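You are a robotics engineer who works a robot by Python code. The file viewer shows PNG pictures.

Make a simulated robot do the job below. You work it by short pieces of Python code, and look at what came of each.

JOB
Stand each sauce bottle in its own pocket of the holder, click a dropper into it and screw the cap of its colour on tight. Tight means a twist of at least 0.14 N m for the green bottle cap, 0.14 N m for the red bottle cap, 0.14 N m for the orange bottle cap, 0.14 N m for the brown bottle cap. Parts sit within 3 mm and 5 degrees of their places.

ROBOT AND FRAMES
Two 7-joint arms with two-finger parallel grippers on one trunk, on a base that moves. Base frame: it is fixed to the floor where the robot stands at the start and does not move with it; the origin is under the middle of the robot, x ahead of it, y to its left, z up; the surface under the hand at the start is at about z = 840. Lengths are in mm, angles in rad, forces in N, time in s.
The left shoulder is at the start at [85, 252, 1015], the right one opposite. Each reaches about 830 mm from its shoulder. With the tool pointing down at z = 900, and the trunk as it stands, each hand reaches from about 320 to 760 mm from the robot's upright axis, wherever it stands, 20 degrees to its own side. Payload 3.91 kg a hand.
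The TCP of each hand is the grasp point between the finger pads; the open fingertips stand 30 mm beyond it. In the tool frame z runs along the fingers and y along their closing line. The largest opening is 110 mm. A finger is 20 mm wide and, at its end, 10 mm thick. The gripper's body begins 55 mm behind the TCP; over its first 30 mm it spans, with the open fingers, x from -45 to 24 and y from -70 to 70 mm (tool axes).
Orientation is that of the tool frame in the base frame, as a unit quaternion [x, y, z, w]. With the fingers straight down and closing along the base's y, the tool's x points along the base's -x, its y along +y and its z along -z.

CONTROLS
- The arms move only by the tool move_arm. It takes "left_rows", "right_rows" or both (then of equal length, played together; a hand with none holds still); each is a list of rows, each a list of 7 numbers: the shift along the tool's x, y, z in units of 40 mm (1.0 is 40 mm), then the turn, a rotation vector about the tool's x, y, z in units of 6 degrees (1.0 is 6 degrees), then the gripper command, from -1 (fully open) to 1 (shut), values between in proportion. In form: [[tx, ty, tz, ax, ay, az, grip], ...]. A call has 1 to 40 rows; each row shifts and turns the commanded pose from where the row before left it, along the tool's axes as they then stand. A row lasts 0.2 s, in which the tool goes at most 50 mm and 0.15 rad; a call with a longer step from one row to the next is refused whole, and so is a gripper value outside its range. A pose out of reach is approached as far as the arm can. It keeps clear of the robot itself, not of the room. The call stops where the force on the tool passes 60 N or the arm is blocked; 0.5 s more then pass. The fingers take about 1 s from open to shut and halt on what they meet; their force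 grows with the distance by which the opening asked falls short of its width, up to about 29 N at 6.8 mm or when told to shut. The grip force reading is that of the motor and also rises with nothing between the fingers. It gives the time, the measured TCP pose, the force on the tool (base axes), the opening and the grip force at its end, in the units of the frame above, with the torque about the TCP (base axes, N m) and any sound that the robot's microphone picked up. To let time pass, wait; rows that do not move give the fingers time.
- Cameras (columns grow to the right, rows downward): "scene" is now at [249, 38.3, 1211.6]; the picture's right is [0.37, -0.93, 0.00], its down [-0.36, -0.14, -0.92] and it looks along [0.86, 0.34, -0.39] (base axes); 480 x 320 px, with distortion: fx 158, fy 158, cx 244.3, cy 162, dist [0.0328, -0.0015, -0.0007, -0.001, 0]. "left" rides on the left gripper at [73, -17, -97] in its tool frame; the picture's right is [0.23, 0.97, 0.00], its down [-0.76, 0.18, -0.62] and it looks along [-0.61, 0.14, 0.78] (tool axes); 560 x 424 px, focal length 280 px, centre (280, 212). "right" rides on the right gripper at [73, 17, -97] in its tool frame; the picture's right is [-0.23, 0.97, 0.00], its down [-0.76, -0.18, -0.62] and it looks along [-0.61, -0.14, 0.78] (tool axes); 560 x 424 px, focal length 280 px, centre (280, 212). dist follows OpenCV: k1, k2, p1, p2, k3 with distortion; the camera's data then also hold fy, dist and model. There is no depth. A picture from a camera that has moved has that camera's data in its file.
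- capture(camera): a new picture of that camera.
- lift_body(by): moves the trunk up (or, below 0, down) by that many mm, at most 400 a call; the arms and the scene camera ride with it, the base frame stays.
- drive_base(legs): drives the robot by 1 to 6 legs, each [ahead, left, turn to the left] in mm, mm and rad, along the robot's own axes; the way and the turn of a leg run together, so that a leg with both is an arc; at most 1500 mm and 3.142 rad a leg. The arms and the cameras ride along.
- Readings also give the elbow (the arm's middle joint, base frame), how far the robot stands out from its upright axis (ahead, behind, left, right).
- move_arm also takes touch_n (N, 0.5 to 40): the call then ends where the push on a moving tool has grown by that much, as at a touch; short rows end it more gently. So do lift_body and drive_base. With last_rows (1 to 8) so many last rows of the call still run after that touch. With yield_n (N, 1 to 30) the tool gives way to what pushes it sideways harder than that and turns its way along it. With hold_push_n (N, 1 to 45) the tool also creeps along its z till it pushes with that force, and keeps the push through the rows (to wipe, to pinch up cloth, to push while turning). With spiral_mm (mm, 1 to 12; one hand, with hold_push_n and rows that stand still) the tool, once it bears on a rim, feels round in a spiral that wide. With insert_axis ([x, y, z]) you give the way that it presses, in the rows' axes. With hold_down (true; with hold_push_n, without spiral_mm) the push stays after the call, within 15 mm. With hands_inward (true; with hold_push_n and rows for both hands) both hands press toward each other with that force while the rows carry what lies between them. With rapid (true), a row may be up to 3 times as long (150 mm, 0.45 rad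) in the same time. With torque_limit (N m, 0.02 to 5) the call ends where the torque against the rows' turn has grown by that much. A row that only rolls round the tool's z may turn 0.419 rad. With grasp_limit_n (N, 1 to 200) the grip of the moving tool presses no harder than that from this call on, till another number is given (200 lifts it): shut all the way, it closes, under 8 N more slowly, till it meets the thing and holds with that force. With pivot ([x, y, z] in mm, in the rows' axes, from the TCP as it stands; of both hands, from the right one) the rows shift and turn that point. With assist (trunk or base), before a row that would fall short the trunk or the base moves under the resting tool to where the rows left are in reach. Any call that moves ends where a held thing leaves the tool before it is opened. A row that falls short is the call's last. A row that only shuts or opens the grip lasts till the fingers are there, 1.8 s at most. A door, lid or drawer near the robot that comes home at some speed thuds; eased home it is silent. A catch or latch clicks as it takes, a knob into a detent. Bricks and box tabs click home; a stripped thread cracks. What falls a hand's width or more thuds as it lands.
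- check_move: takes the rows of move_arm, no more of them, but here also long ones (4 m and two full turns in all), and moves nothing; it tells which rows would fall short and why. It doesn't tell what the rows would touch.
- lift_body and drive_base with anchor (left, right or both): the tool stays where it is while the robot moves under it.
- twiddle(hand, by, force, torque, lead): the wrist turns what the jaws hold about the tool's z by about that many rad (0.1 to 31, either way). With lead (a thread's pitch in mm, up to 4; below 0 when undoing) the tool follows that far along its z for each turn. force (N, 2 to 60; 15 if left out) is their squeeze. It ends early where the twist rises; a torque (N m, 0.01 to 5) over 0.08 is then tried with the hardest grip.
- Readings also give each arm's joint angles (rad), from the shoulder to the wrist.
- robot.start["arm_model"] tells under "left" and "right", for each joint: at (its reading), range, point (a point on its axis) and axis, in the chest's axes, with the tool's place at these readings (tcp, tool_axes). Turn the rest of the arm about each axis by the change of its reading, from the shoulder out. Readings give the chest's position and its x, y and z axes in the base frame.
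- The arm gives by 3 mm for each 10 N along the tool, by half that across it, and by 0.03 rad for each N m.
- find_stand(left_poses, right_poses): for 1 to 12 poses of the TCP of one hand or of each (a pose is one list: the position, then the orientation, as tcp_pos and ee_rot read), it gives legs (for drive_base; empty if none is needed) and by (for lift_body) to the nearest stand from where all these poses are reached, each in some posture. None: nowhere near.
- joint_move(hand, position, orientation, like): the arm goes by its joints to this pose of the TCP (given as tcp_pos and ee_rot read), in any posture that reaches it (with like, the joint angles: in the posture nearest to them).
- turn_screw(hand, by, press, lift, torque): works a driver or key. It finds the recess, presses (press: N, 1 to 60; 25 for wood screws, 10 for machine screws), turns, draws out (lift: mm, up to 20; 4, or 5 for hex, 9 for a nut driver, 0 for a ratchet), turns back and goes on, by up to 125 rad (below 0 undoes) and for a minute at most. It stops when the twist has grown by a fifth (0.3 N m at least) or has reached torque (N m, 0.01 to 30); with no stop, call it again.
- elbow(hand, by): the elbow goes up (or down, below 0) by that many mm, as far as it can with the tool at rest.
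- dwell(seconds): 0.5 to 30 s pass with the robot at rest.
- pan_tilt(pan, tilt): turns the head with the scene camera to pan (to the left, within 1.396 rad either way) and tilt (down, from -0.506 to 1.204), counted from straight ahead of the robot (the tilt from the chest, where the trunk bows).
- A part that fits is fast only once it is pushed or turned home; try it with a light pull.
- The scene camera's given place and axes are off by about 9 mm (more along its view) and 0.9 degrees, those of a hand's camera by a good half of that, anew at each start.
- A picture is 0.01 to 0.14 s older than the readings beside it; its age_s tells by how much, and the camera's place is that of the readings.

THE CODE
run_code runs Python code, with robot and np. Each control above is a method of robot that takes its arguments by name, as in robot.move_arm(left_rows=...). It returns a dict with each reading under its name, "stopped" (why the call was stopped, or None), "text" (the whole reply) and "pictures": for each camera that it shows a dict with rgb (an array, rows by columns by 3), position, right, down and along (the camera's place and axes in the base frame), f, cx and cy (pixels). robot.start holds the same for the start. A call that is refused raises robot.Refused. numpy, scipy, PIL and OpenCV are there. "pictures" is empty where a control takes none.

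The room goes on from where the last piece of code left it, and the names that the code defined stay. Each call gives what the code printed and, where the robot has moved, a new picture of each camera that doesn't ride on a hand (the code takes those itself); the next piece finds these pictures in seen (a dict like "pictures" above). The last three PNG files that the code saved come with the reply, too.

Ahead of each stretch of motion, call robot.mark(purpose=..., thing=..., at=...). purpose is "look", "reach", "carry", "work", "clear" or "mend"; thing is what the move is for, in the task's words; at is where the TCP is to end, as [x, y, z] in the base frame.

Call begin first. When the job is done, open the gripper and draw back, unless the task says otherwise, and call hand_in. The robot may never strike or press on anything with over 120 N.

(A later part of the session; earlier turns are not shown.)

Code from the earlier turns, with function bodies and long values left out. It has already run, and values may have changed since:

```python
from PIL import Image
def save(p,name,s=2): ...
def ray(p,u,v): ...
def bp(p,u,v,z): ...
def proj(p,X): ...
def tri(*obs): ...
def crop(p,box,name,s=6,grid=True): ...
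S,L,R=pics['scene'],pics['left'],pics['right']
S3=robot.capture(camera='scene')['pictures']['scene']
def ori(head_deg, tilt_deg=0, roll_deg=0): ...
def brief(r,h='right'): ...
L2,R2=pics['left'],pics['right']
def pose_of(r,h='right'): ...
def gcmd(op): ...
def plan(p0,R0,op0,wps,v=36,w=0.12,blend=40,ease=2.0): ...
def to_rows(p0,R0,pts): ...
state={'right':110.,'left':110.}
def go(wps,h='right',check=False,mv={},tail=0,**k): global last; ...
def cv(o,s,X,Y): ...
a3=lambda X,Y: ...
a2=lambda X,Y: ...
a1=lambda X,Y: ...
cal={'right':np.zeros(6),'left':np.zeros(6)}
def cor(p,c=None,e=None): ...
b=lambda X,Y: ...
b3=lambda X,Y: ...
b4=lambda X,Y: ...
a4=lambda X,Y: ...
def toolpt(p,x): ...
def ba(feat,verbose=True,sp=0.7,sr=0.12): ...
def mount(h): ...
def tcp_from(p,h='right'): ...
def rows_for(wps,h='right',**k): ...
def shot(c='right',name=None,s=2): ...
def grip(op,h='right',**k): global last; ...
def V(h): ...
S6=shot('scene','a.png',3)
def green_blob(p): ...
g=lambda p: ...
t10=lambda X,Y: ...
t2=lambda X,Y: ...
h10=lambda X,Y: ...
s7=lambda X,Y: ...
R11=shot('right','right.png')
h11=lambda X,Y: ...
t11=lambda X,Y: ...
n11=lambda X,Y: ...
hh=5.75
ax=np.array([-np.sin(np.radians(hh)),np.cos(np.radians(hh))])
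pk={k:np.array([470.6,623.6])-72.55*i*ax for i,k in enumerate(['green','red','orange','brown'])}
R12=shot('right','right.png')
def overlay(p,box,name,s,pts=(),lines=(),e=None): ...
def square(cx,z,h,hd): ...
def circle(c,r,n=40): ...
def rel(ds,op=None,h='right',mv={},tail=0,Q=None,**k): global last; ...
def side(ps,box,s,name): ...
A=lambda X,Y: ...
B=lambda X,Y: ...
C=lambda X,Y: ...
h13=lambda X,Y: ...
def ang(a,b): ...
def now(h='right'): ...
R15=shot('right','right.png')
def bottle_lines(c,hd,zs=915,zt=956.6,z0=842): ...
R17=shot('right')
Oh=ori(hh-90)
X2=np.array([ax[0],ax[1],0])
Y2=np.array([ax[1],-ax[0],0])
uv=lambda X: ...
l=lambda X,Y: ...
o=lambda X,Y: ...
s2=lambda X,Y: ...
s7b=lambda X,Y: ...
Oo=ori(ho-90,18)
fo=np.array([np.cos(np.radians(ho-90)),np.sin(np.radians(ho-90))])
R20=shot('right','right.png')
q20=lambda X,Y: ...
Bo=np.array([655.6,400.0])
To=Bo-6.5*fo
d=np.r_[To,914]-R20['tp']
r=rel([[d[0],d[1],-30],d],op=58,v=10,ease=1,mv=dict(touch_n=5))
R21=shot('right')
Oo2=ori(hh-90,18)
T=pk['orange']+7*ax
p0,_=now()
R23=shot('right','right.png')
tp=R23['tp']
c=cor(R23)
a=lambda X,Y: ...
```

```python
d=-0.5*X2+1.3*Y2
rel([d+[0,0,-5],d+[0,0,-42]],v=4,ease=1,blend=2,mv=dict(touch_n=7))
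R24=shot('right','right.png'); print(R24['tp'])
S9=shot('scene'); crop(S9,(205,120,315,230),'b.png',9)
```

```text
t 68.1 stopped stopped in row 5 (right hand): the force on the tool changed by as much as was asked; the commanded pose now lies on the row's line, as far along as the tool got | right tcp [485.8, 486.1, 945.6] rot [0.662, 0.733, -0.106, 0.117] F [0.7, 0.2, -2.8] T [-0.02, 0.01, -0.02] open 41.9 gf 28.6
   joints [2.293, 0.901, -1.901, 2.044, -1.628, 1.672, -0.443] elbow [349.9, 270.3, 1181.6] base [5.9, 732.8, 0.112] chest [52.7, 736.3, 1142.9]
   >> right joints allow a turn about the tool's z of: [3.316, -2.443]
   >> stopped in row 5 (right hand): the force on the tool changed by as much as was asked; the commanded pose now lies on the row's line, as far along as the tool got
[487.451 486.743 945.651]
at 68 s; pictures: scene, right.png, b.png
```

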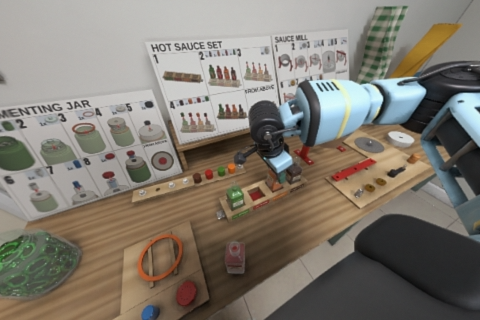

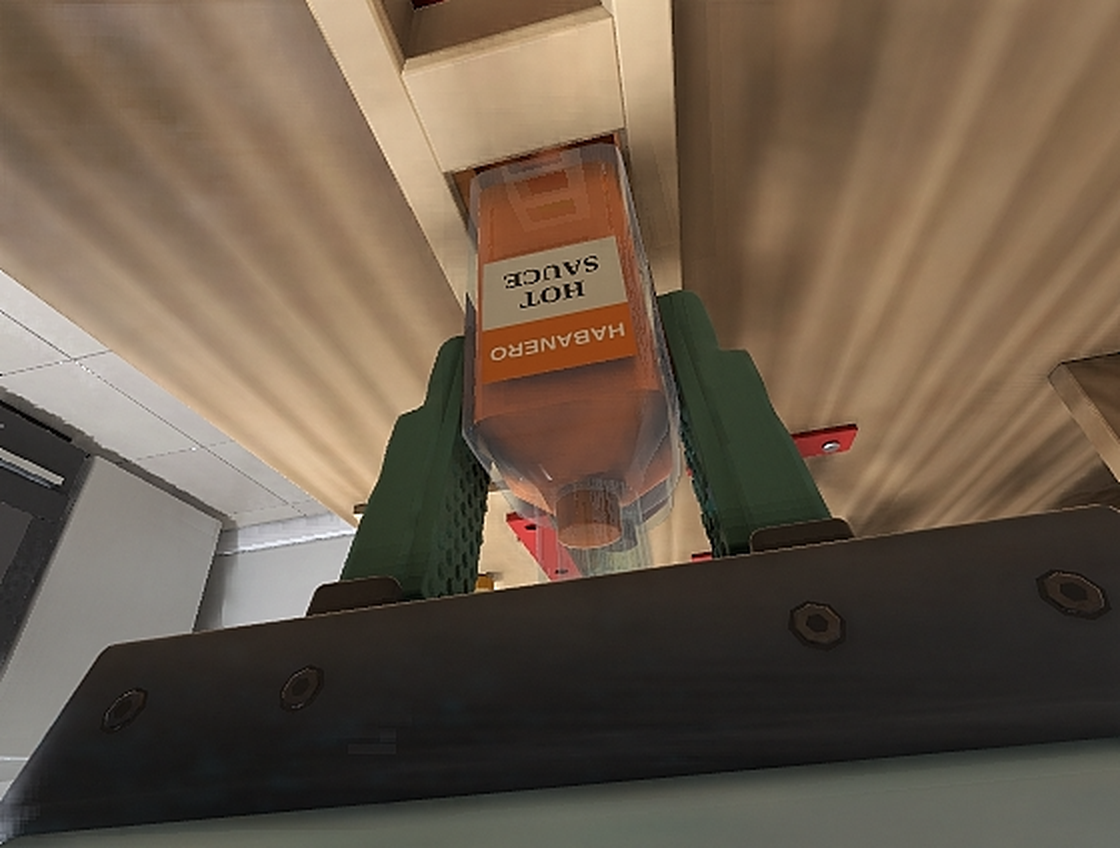

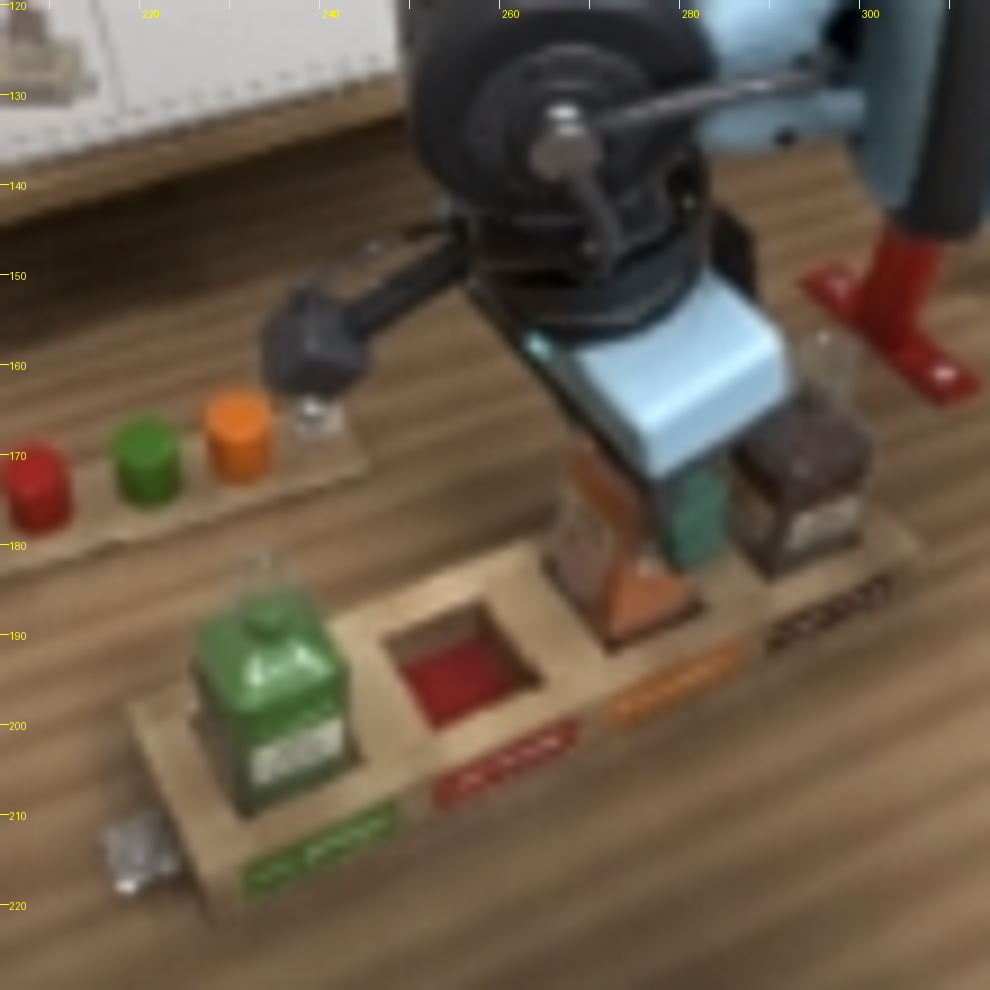

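```python
crop(R24,(215,50,330,125),'a.png',11)
```

```text
at 68 s; pictures: a.png
```

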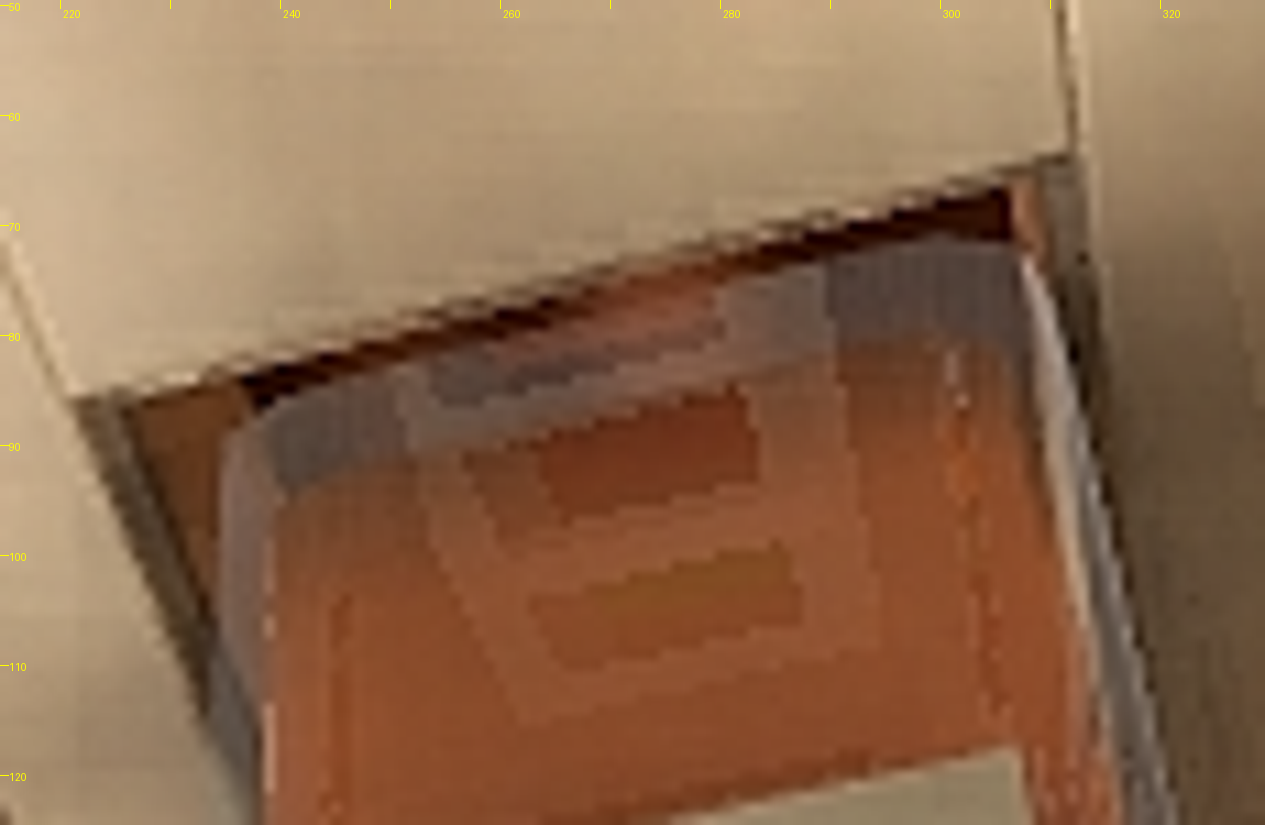

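```python
d=-0.3*X2-1.2*Y2
rel([d,d+[0,0,-30]],v=2.5,ease=1,blend=0.5,mv=dict(touch_n=8))
R25=shot('right'); print(R25['tp']); side([R24,R25],(200,40,360,200),5,'a.png')
```

```text
t 71.3 stopped stopped in row 14 (right hand): the force on the tool changed by as much as was asked; the commanded pose now lies on the row's line, as far along as the tool got | right tcp [483.4, 484.9, 921.4] rot [0.662, 0.733, -0.106, 0.117] F [-0.9, -0.2, 0.4] T [0.06, 0.03, 0.02] open 41.9 gf 29.5
   joints [2.243, 0.901, -1.916, 2.046, -1.677, 1.637, -0.428] elbow [350.9, 270.1, 1164.7] base [5.9, 732.8, 0.112] chest [52.4, 736.3, 1142.9]
   >> right joints allow a turn about the tool's z of: [3.316, -2.443]
   >> stopped in row 14 (right hand): the force on the tool changed by as much as was asked; the commanded pose now lies on the row's line, as far along as the tool got
[484.51  486.645 921.572]
at 71 s; pictures: scene, a.png
```

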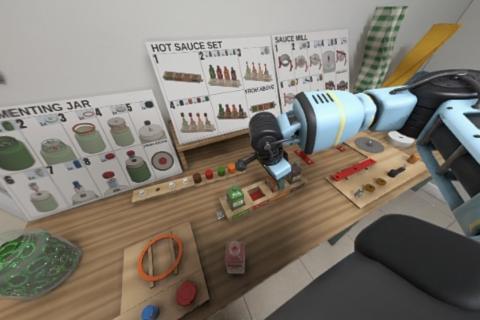

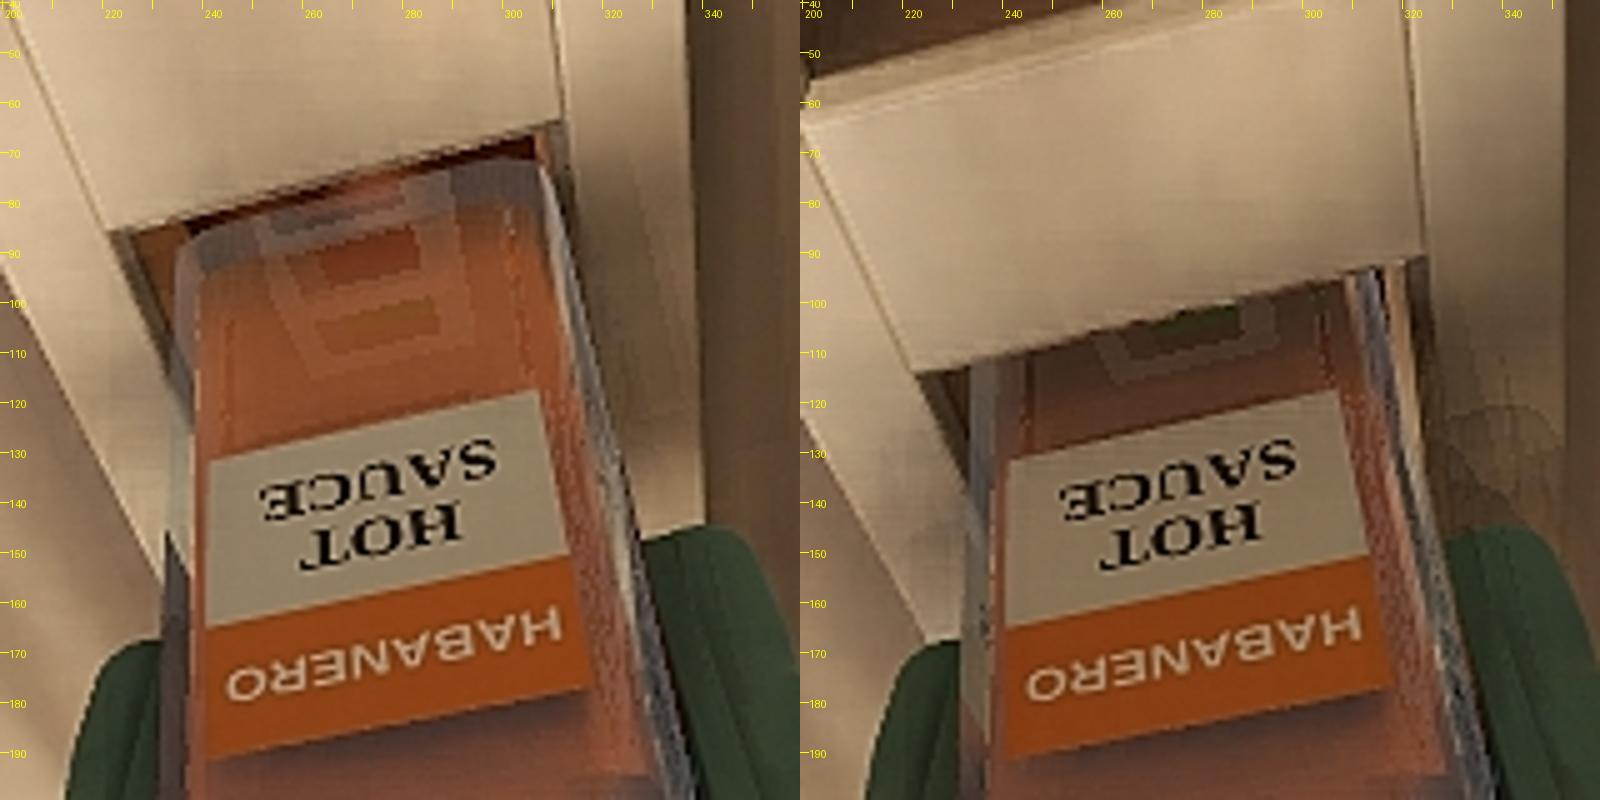

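```python
Br=np.array([324.3,672.7]); Or=ori(-114); p0,_=now()
wp=[([p0[0],p0[1]+12,1025],Oo2,66),([390,580,1035],ori(-98,6),70),([*Br,1025],Or,70),([*Br,1000],Or,70)]
go(wp,check=True,v=30)
go(wp+[([*Br,911],Or,60),([*Br,970],Or,60),([375,560,975],ori(-92),60),([*pk['red'],975],Oh,60),([*pk['red'],917],Oh,60)],check=True)
```

```text
15 rows: every row is in reach
25 rows: every row is in reach
at 71 s; pictures: scene
```

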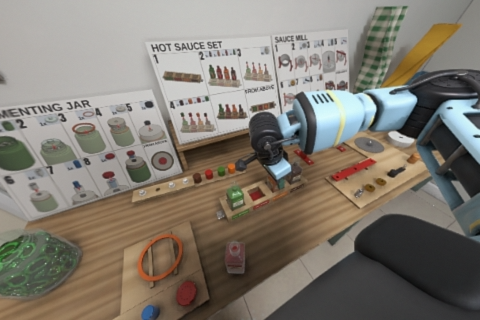

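```python
robot.mark(purpose='clear',thing='orange sauce bottle',at=[float(p0[0]),float(p0[1])+12,1025])
grip(60)
robot.mark(purpose='reach',thing='red sauce bottle',at=[*map(float,Br),911])
go(wp,v=30,tail=1,blend=25)
R26=shot('right','right.png'); print(R26['tp'])
overlay(R26,(200,40,380,220),'a.png',6,[],bottle_lines(Br,-24,913,956))
```

```text
t 71.9 stopped None | right tcp [486.2, 485.2, 920.0] rot [0.662, 0.733, -0.107, 0.117] F [0.8, 0.1, 0.1] T [0.0, -0.04, 0.01] open 59.6 gf 0.0
   joints [2.243, 0.901, -1.916, 2.042, -1.677, 1.635, -0.431] elbow [350.9, 270.1, 1164.7] base [5.9, 732.8, 0.112] chest [52.6, 736.3, 1142.9]
   >> right joints allow a turn about the tool's z of: [3.316, -2.443]
t 75.3 stopped None | right tcp [318.9, 672.4, 999.5] rot [0.838, 0.546, 0.001, 0.0] F [0.2, 0.1, -0.3] T [0.0, 0.0, -0.01] open 70.0 gf 0.0
   joints [2.402, 0.531, -1.695, 2.384, -1.314, 1.391, 0.771] elbow [397.2, 378.1, 1235.9] base [5.9, 732.8, 0.112] chest [51.8, 734.5, 1143.1]
   >> right joints allow a turn about the tool's z of: [2.443, -3.84]
[ 319.903  673.625 1000.405]
at 75 s; pictures: scene, right.png, a.png
```

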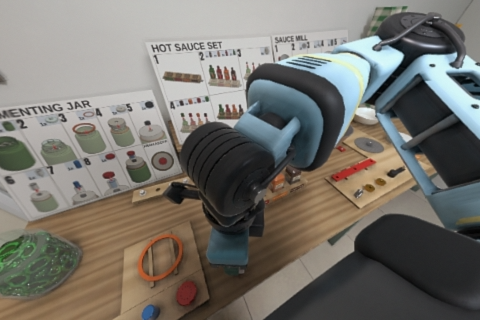

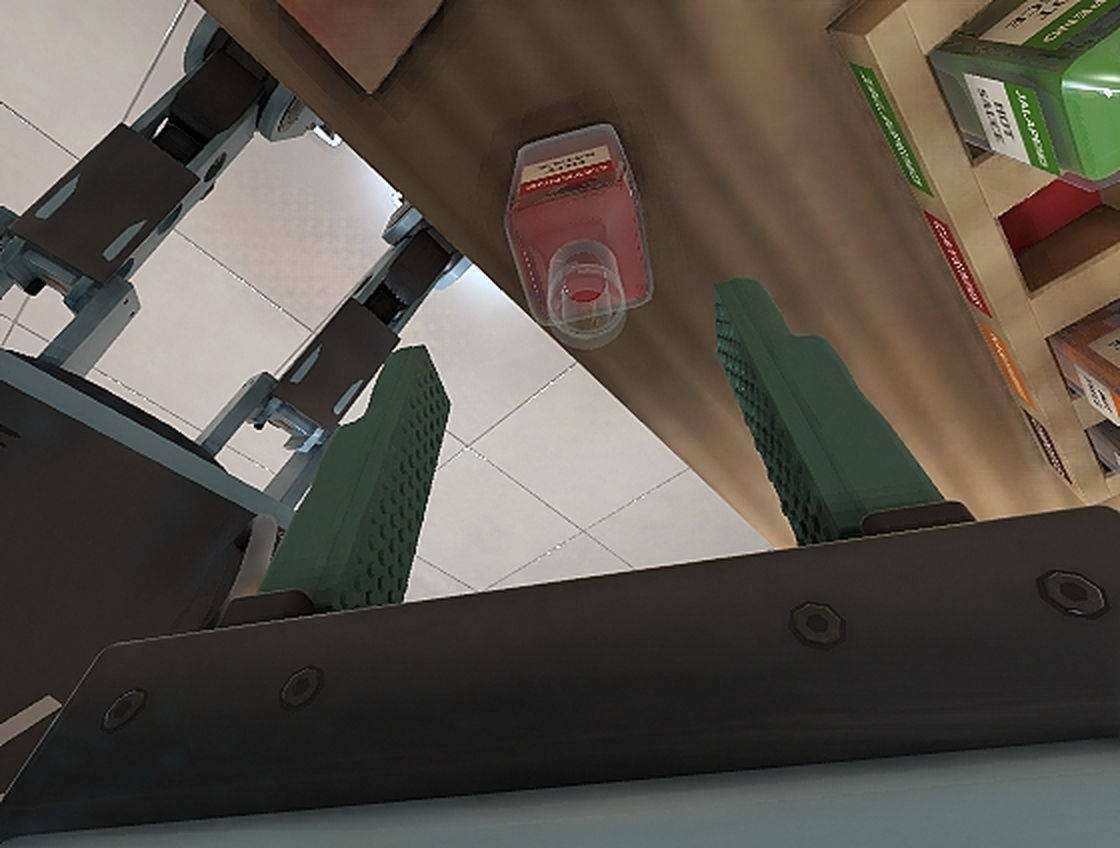

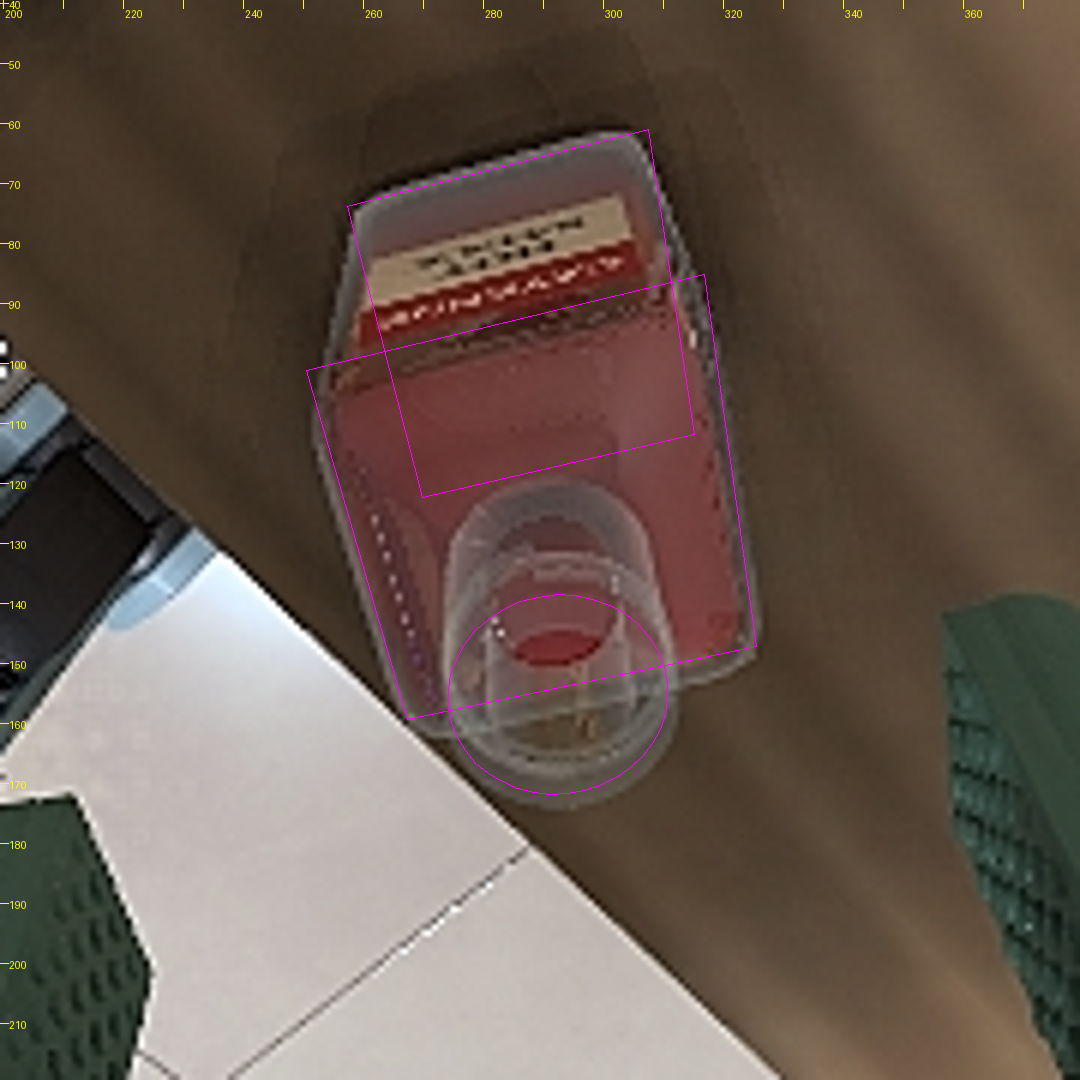

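```python
d=np.r_[Br+[0.2,-0.2],911]-R26['tp']; print(d)
rel([[d[0],d[1],-25],d],op=58,v=24,tail=1)
R27=shot('right'); print(R27['tp'])
overlay(R27,(190,80,380,320),'a.png',4,[],bottle_lines(R27['tp'][:2],-24,913,956))
```

```text
[  4.597  -1.125 -89.405]
t 77.0 stopped None | right tcp [326.7, 671.0, 912.3] rot [0.838, 0.545, 0.001, 0.0] F [0.2, 0.1, -0.6] T [0.03, 0.0, 0.02] open 57.9 gf 0.0
   joints [2.265, 0.504, -1.887, 2.386, -1.593, 1.29, 0.815] elbow [412.7, 387.4, 1185.7] base [5.9, 732.8, 0.112] chest [53.6, 735.6, 1140.8]
   >> right joints allow a turn about the tool's z of: [2.094, -3.665]
[326.108 670.091 912.638]
at 77 s; pictures: scene, a.png
```

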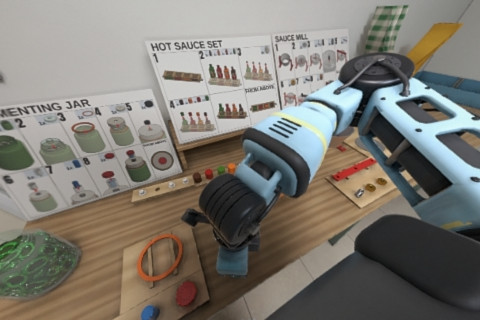

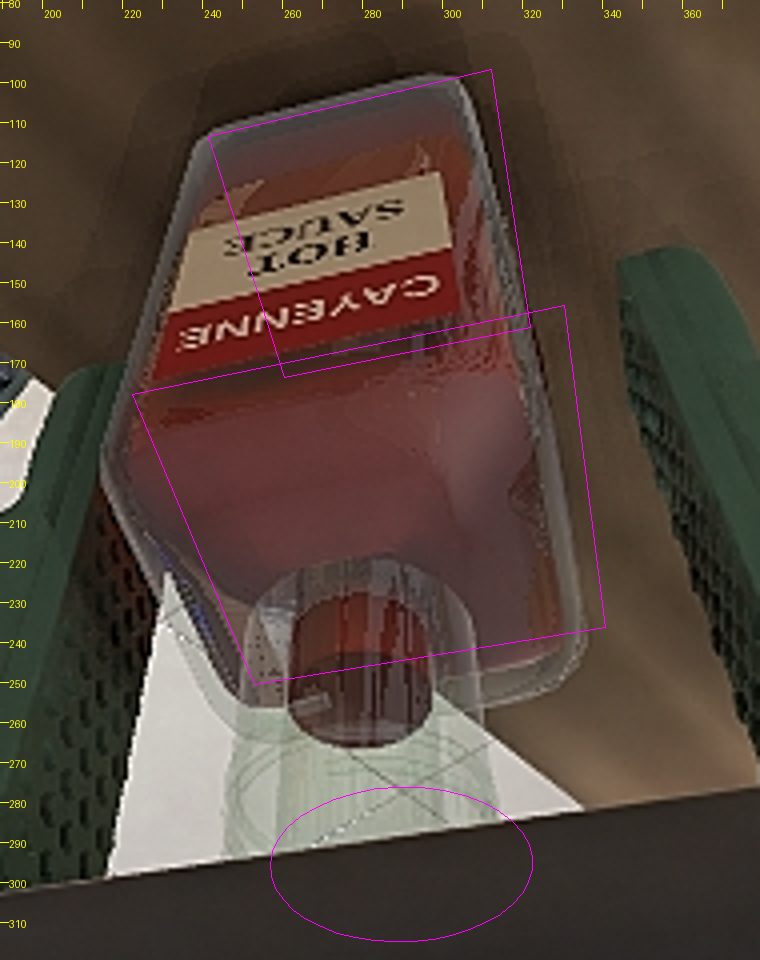

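```python
r=robot.move_arm(right_rows=[[0,-2.8/40,0,0,0,0,gcmd(54)],[0,0,0,0,0,0,gcmd(50)],[0,0,0,0,0,0,1]]); last=r; state['right']=0; brief(r)
R28=shot('right'); side([R17,R28],(190,80,380,320),4,'a.png'); print(R28['tp'])
```

```text
t 78.3 stopped None | right tcp [324.2, 671.3, 911.6] rot [0.838, 0.545, 0.001, 0.0] F [0.2, 0.4, 0.7] T [0.01, -0.01, 0.0] open 41.9 gf 29.0
   joints [2.262, 0.499, -1.885, 2.391, -1.595, 1.29, 0.827] elbow [413.3, 388.2, 1186.2] base [5.9, 732.8, 0.112] chest [53.6, 735.6, 1140.8]
   >> right joints allow a turn about the tool's z of: [2.094, -3.84]
[324.692 671.642 912.768]
at 78 s; pictures: scene, a.png
```

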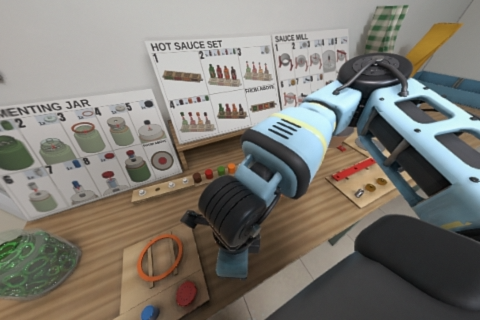

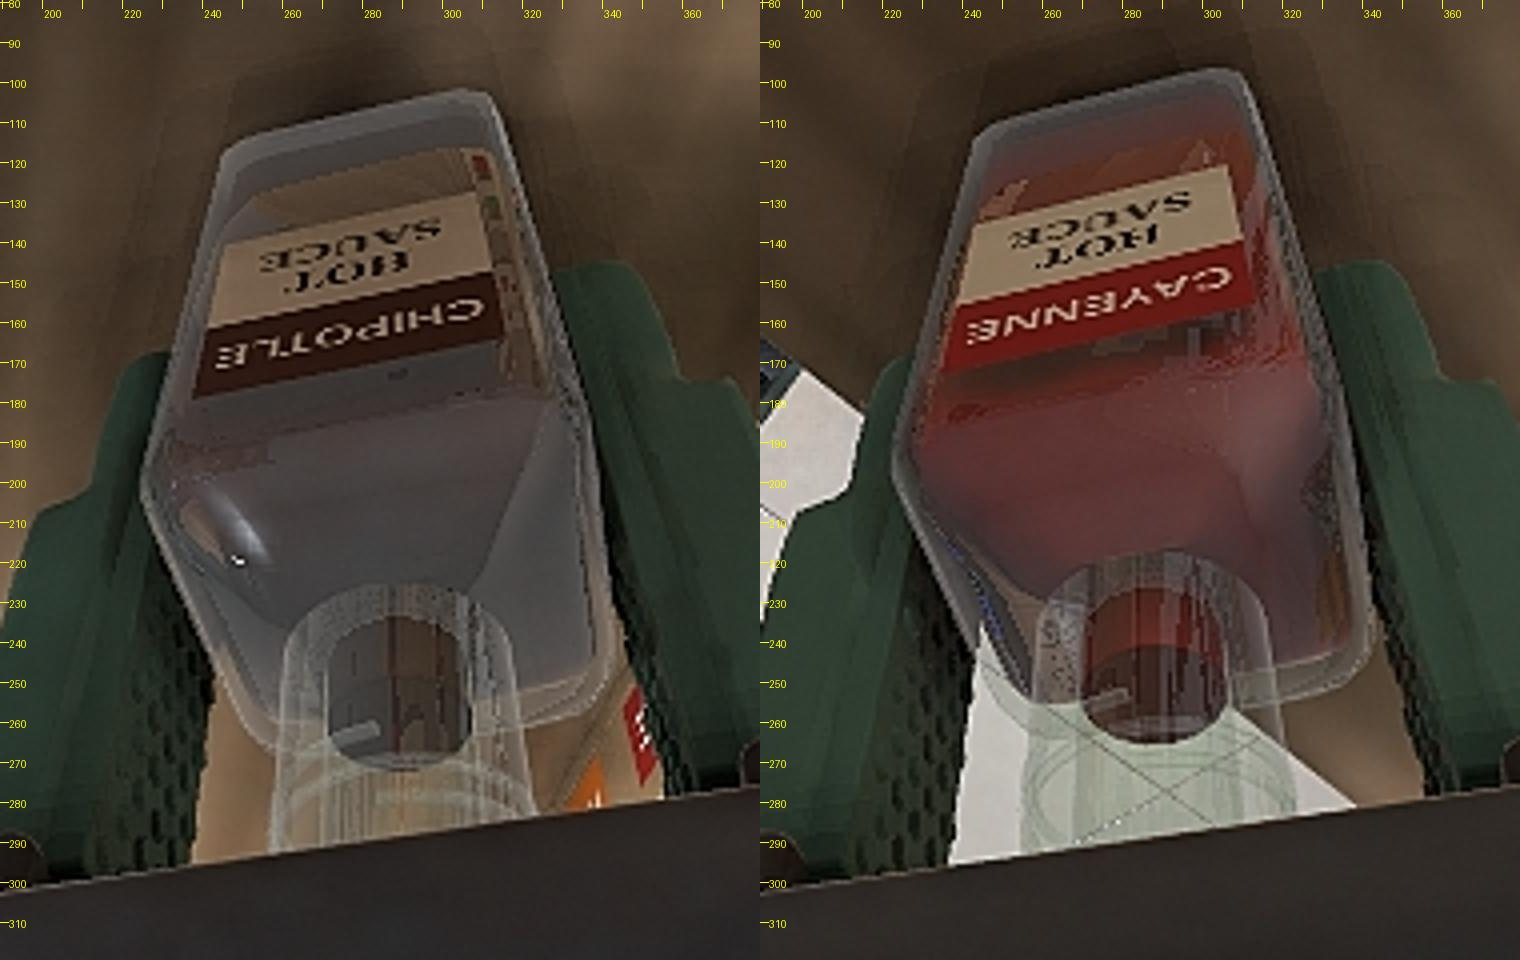

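```python
T=pk['red']+(1.0-1.8)*ax; p0,_=now()
robot.mark(purpose='carry',thing='red sauce bottle',at=[*map(float,T),918])
go([([p0[0],p0[1],970],Or,0),([*(T-100*Y2[:2]),975],Oh,0),([*T,975],Oh,0),([*T,950],Oh,0)],v=26,ease=3,tail=2,blend=25)
R29=shot('right','right.png'); tp=R29['tp']; print(tp,T)
overlay(R29,(200,15,350,175),'a.png',7,[],[square(pk[k],873,23.85,hh) for k in ('red',)])
```

```text
t 82.0 stopped None | right tcp [477.1, 550.9, 950.2] rot [0.672, 0.74, -0.002, 0.001] F [0.2, 0.7, -1.8] T [0.0, 0.04, 0.03] open 41.9 gf 28.7
   joints [2.304, 0.895, -1.845, 2.056, -1.466, 1.436, -0.422] elbow [352.5, 273.5, 1178.6] base [5.9, 732.8, 0.112] chest [53.6, 735.5, 1138.1]
   >> right joints allow a turn about the tool's z of: [3.491, -2.443]
[477.851 551.823 950.388] [477.949 550.619]
at 82 s; pictures: scene, right.png, a.png
```

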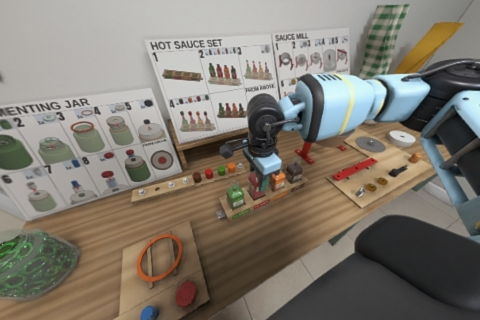

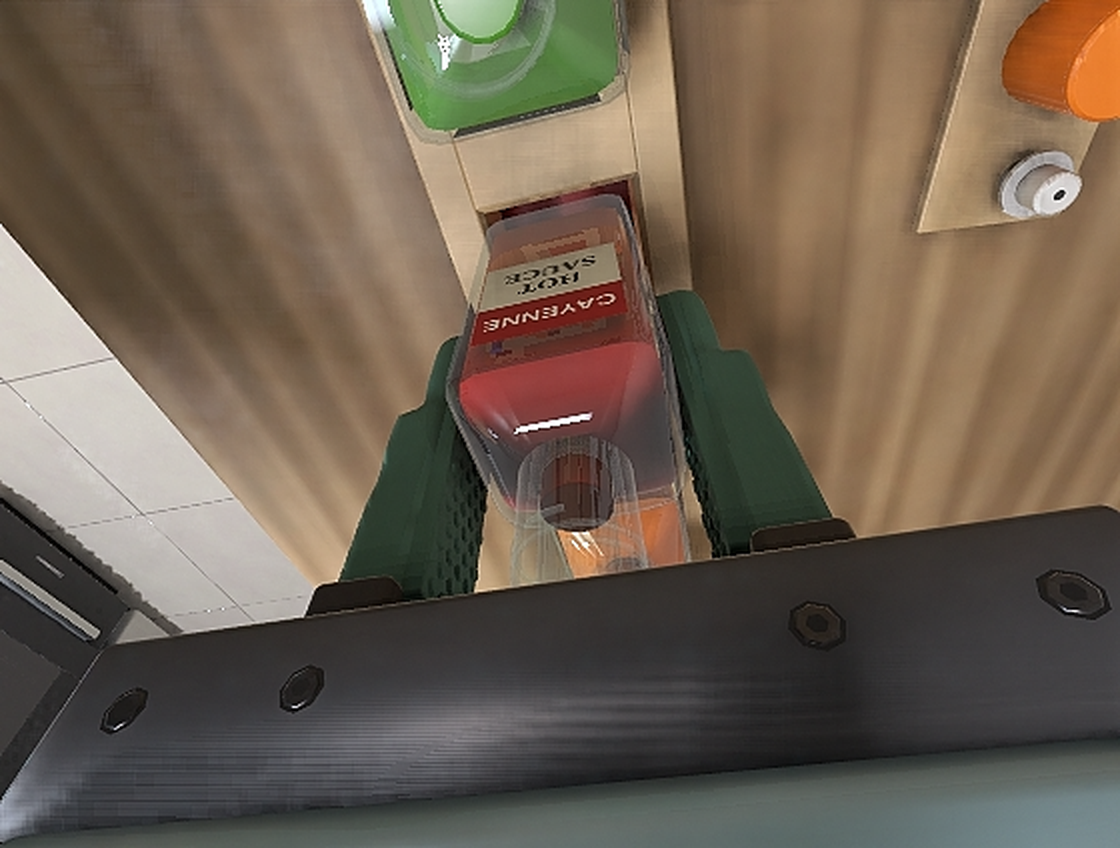

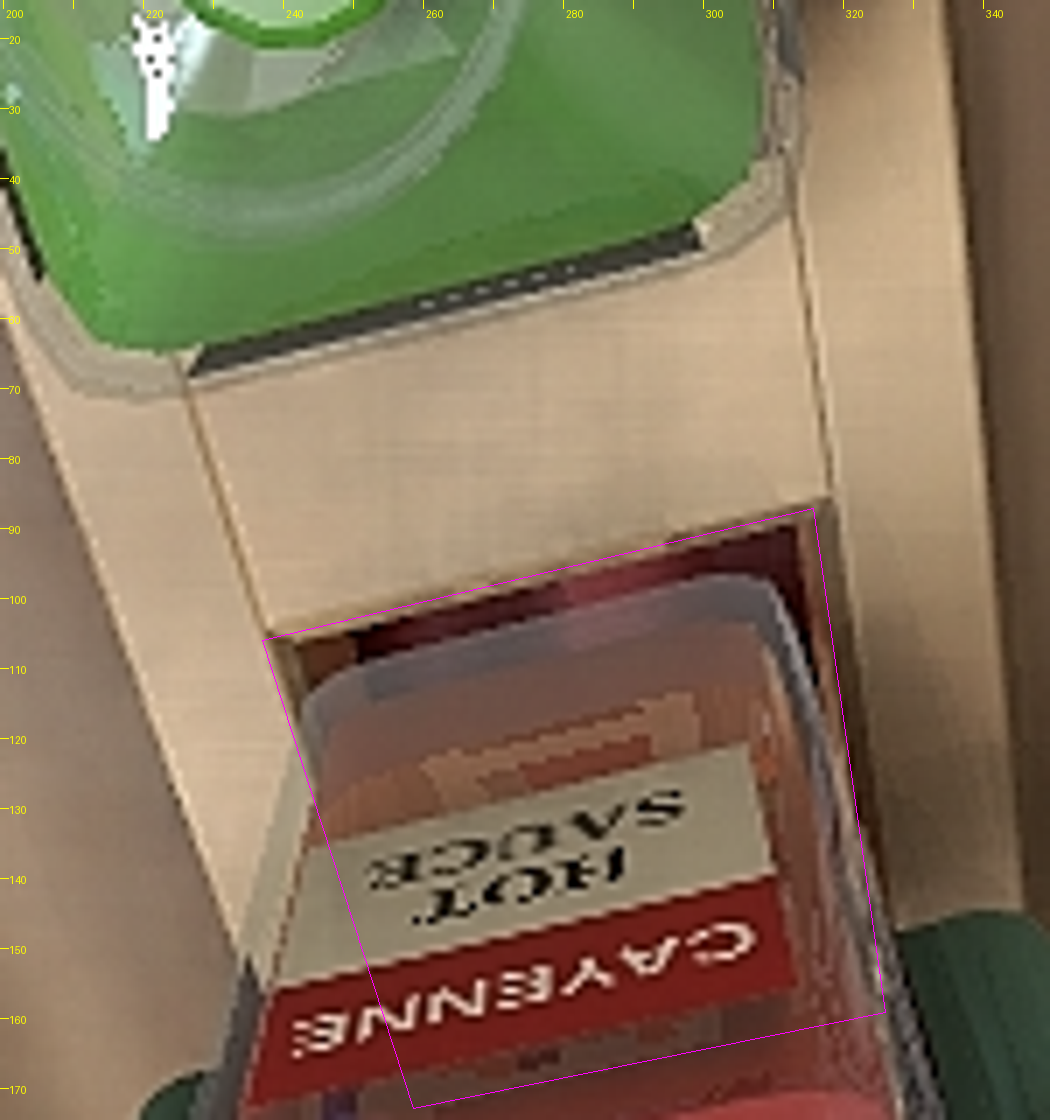

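```python
c=cor(R29); a=lambda X,Y:cv((200,15),7,X,Y)
lab=[uv(bp(c,*a(*q),tp[2]+dz)) for q,dz in [((308,846),-34.5),((746,742),-34.5),((776,873),-12.6),((275,990),-12.6)]]; print(lab)
po=[uv(bp(c,*a(*q),873)) for q in [(268,634),(833,494)]]; print(po)
dx=np.mean(po,0)[0]-np.mean(lab,0)[0]-3.3; dy=np.mean(po,0)[1]-np.mean(lab,0)[1]; print(dx,dy)
d=dx*X2+dy*0.8*Y2
rel([d+[0,0,-4],d+[0,0,-38]],v=4,ease=1,blend=2,mv=dict(touch_n=8))
R30=shot('right'); print(R30['tp']); side([R29,R30],(200,60,360,200),5,'a.png')
```

```text
[array([ 21.99, -15.79]), array([22.38, 14.76]), array([23.12, 14.98]), array([ 22.53, -15.42])]
[array([ 23.88, -23.2 ]), array([24.18, 25.54])]
-1.7749999999999977 1.5374999999999996
t 83.5 stopped stopped in row 5 (right hand): the force on the tool changed by as much as was asked; the commanded pose now lies on the row's line, as far along as the tool got | right tcp [478.5, 548.8, 941.9] rot [0.673, 0.739, 0.0, -0.003] F [0.8, 2.5, -0.2] T [0.15, 0.0, 0.01] open 41.7 gf 28.5
   joints [2.285, 0.904, -1.845, 2.053, -1.48, 1.424, -0.429] elbow [349.8, 270.1, 1175.0] base [5.9, 732.8, 0.112] chest [53.5, 735.7, 1138.1]
   >> right joints allow a turn about the tool's z of: [3.491, -2.443]
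   >> stopped in row 5 (right hand): the force on the tool changed by as much as was asked; the commanded pose now lies on the row's line, as far along as the tool got
[478.801 550.232 942.878]
at 83 s; pictures: scene, a.png
```

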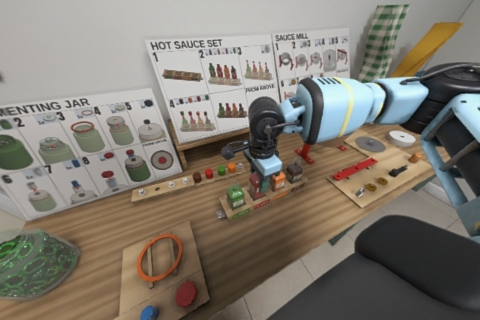

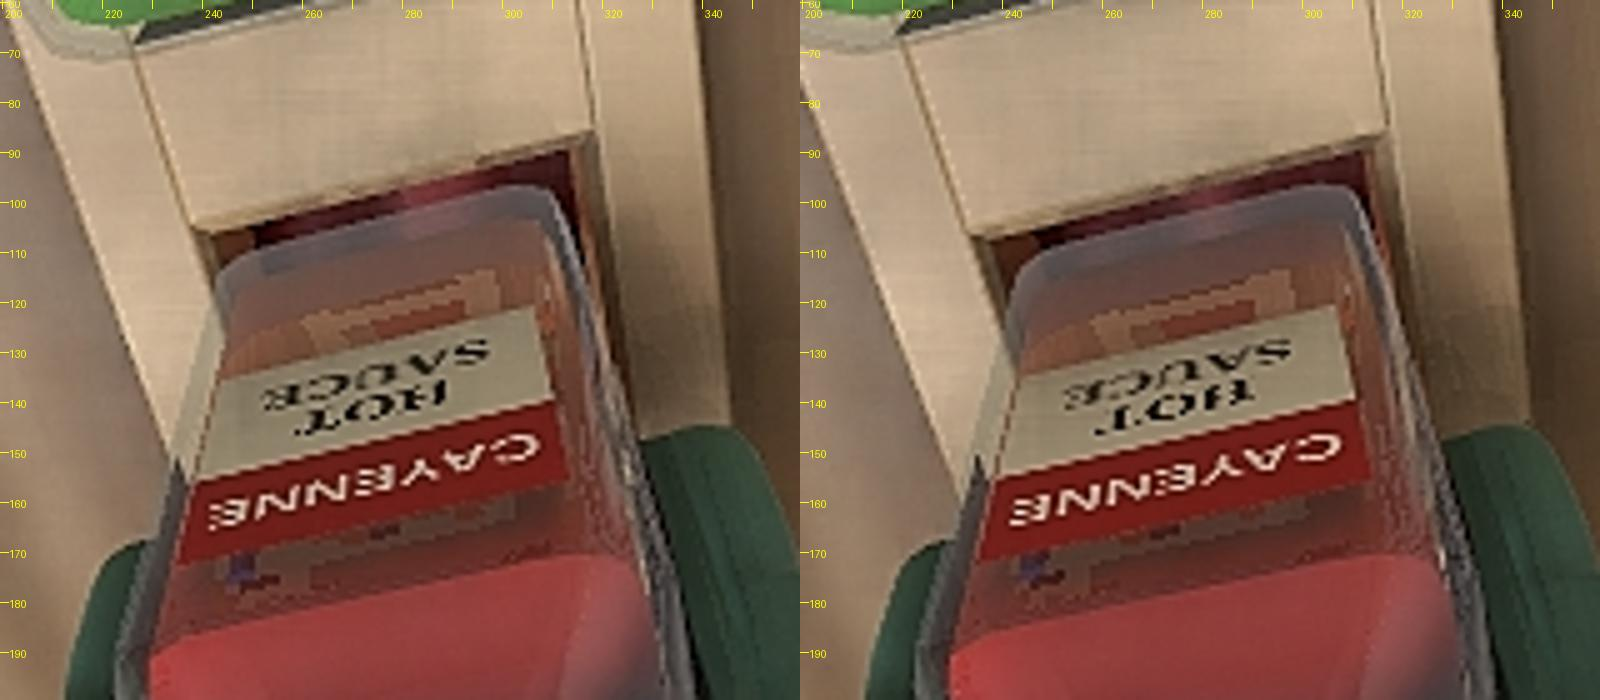

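```python
d=1.2*X2
rel([d,d+[0,0,-30]],v=2.5,ease=1,blend=0.5,mv=dict(touch_n=8))
R31=shot('right','right.png'); print(R31['tp'])
```

```text
t 86.8 stopped stopped in row 14 (right hand): the force on the tool changed by as much as was asked; the commanded pose now lies on the row's line, as far along as the tool got | right tcp [477.0, 550.7, 917.1] rot [0.669, 0.743, 0.002, -0.001] F [0.0, -0.2, 0.8] T [-0.02, 0.05, 0.01] open 41.7 gf 28.6
   joints [2.234, 0.897, -1.861, 2.051, -1.536, 1.388, -0.426] elbow [356.6, 274.5, 1161.2] base [5.9, 732.8, 0.112] chest [53.4, 735.4, 1138.1]
   >> right joints allow a turn about the tool's z of: [3.316, -2.443]
   >> stopped in row 14 (right hand): the force on the tool changed by as much as was asked; the commanded pose now lies on the row's line, as far along as the tool got
[478.043 550.354 917.698]
at 87 s; pictures: scene, right.png
```

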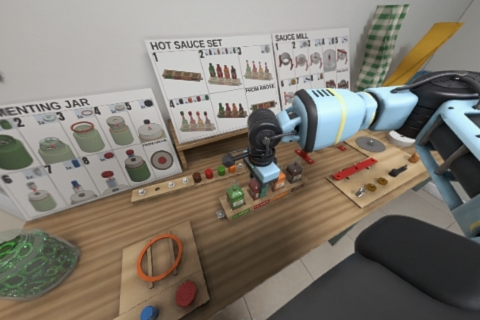

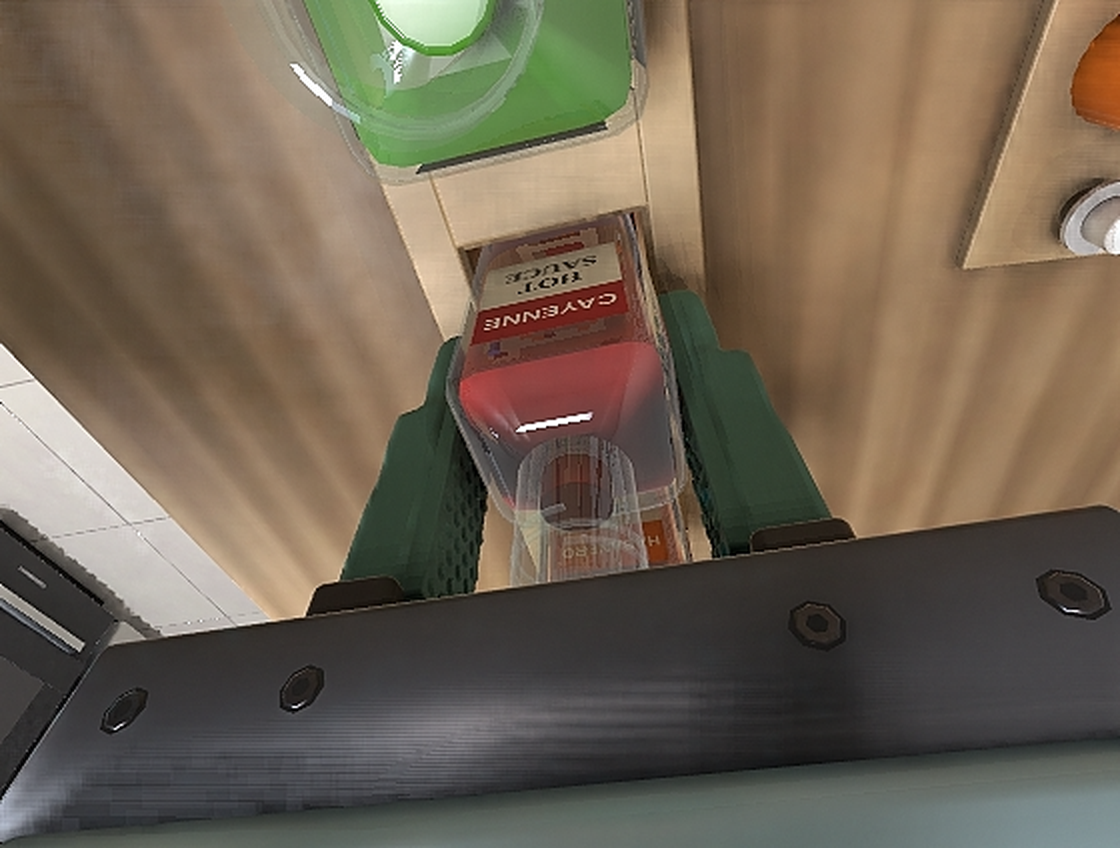

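```python
def tile(items,name,size=480):
    W=Image.new('RGB',(size*min(3,len(items)),size*((len(items)+2)//3)))
    for i,(p,X,hw) in enumerate(items):
        u,v=proj(cor(p) if p.get('cam') in cal else p,[X])[0] if len(X)==3 else X
        x0,y0=int(round(u))-hw,int(round(v))-hw; s=size//(2*hw); crop(p,(x0,y0,x0+2*hw,y0+2*hw),'tmp.jpg',s); W.paste(Image.open('tmp.jpg'),(i%3*size,i//3*size)); print(i,(x0,y0),s)
    W.save(name)
D0=[628.3,551.7,858]
tile([(R29,D0,30),(R15,D0,20),(R11,D0,20),(R12,(480,15),24),(L,(481,245),12),(L2,(278,121),12)],'a.png')
tile([(S9,D0,10),(S9,(172,186),12),(S9,(143,193),12),(S3,D0,10),(S,(112,177),12),(L2,D0,12)],'b.png')
crop(S6,(400,85,480,150),'c.png',12,False)
```

```text
0 (487, 66) 8
1 (477, 199) 12
2 (455, 175) 12
3 (456, -9) 10
4 (469, 233) 20
5 (266, 109) 20
0 (231, 157) 24
1 (160, 174) 20
2 (131, 181) 20
3 (61, 136) 24
4 (100, 165) 20
5 (144, 76) 20
at 87 s; pictures: a.png, b.png, c.png
```

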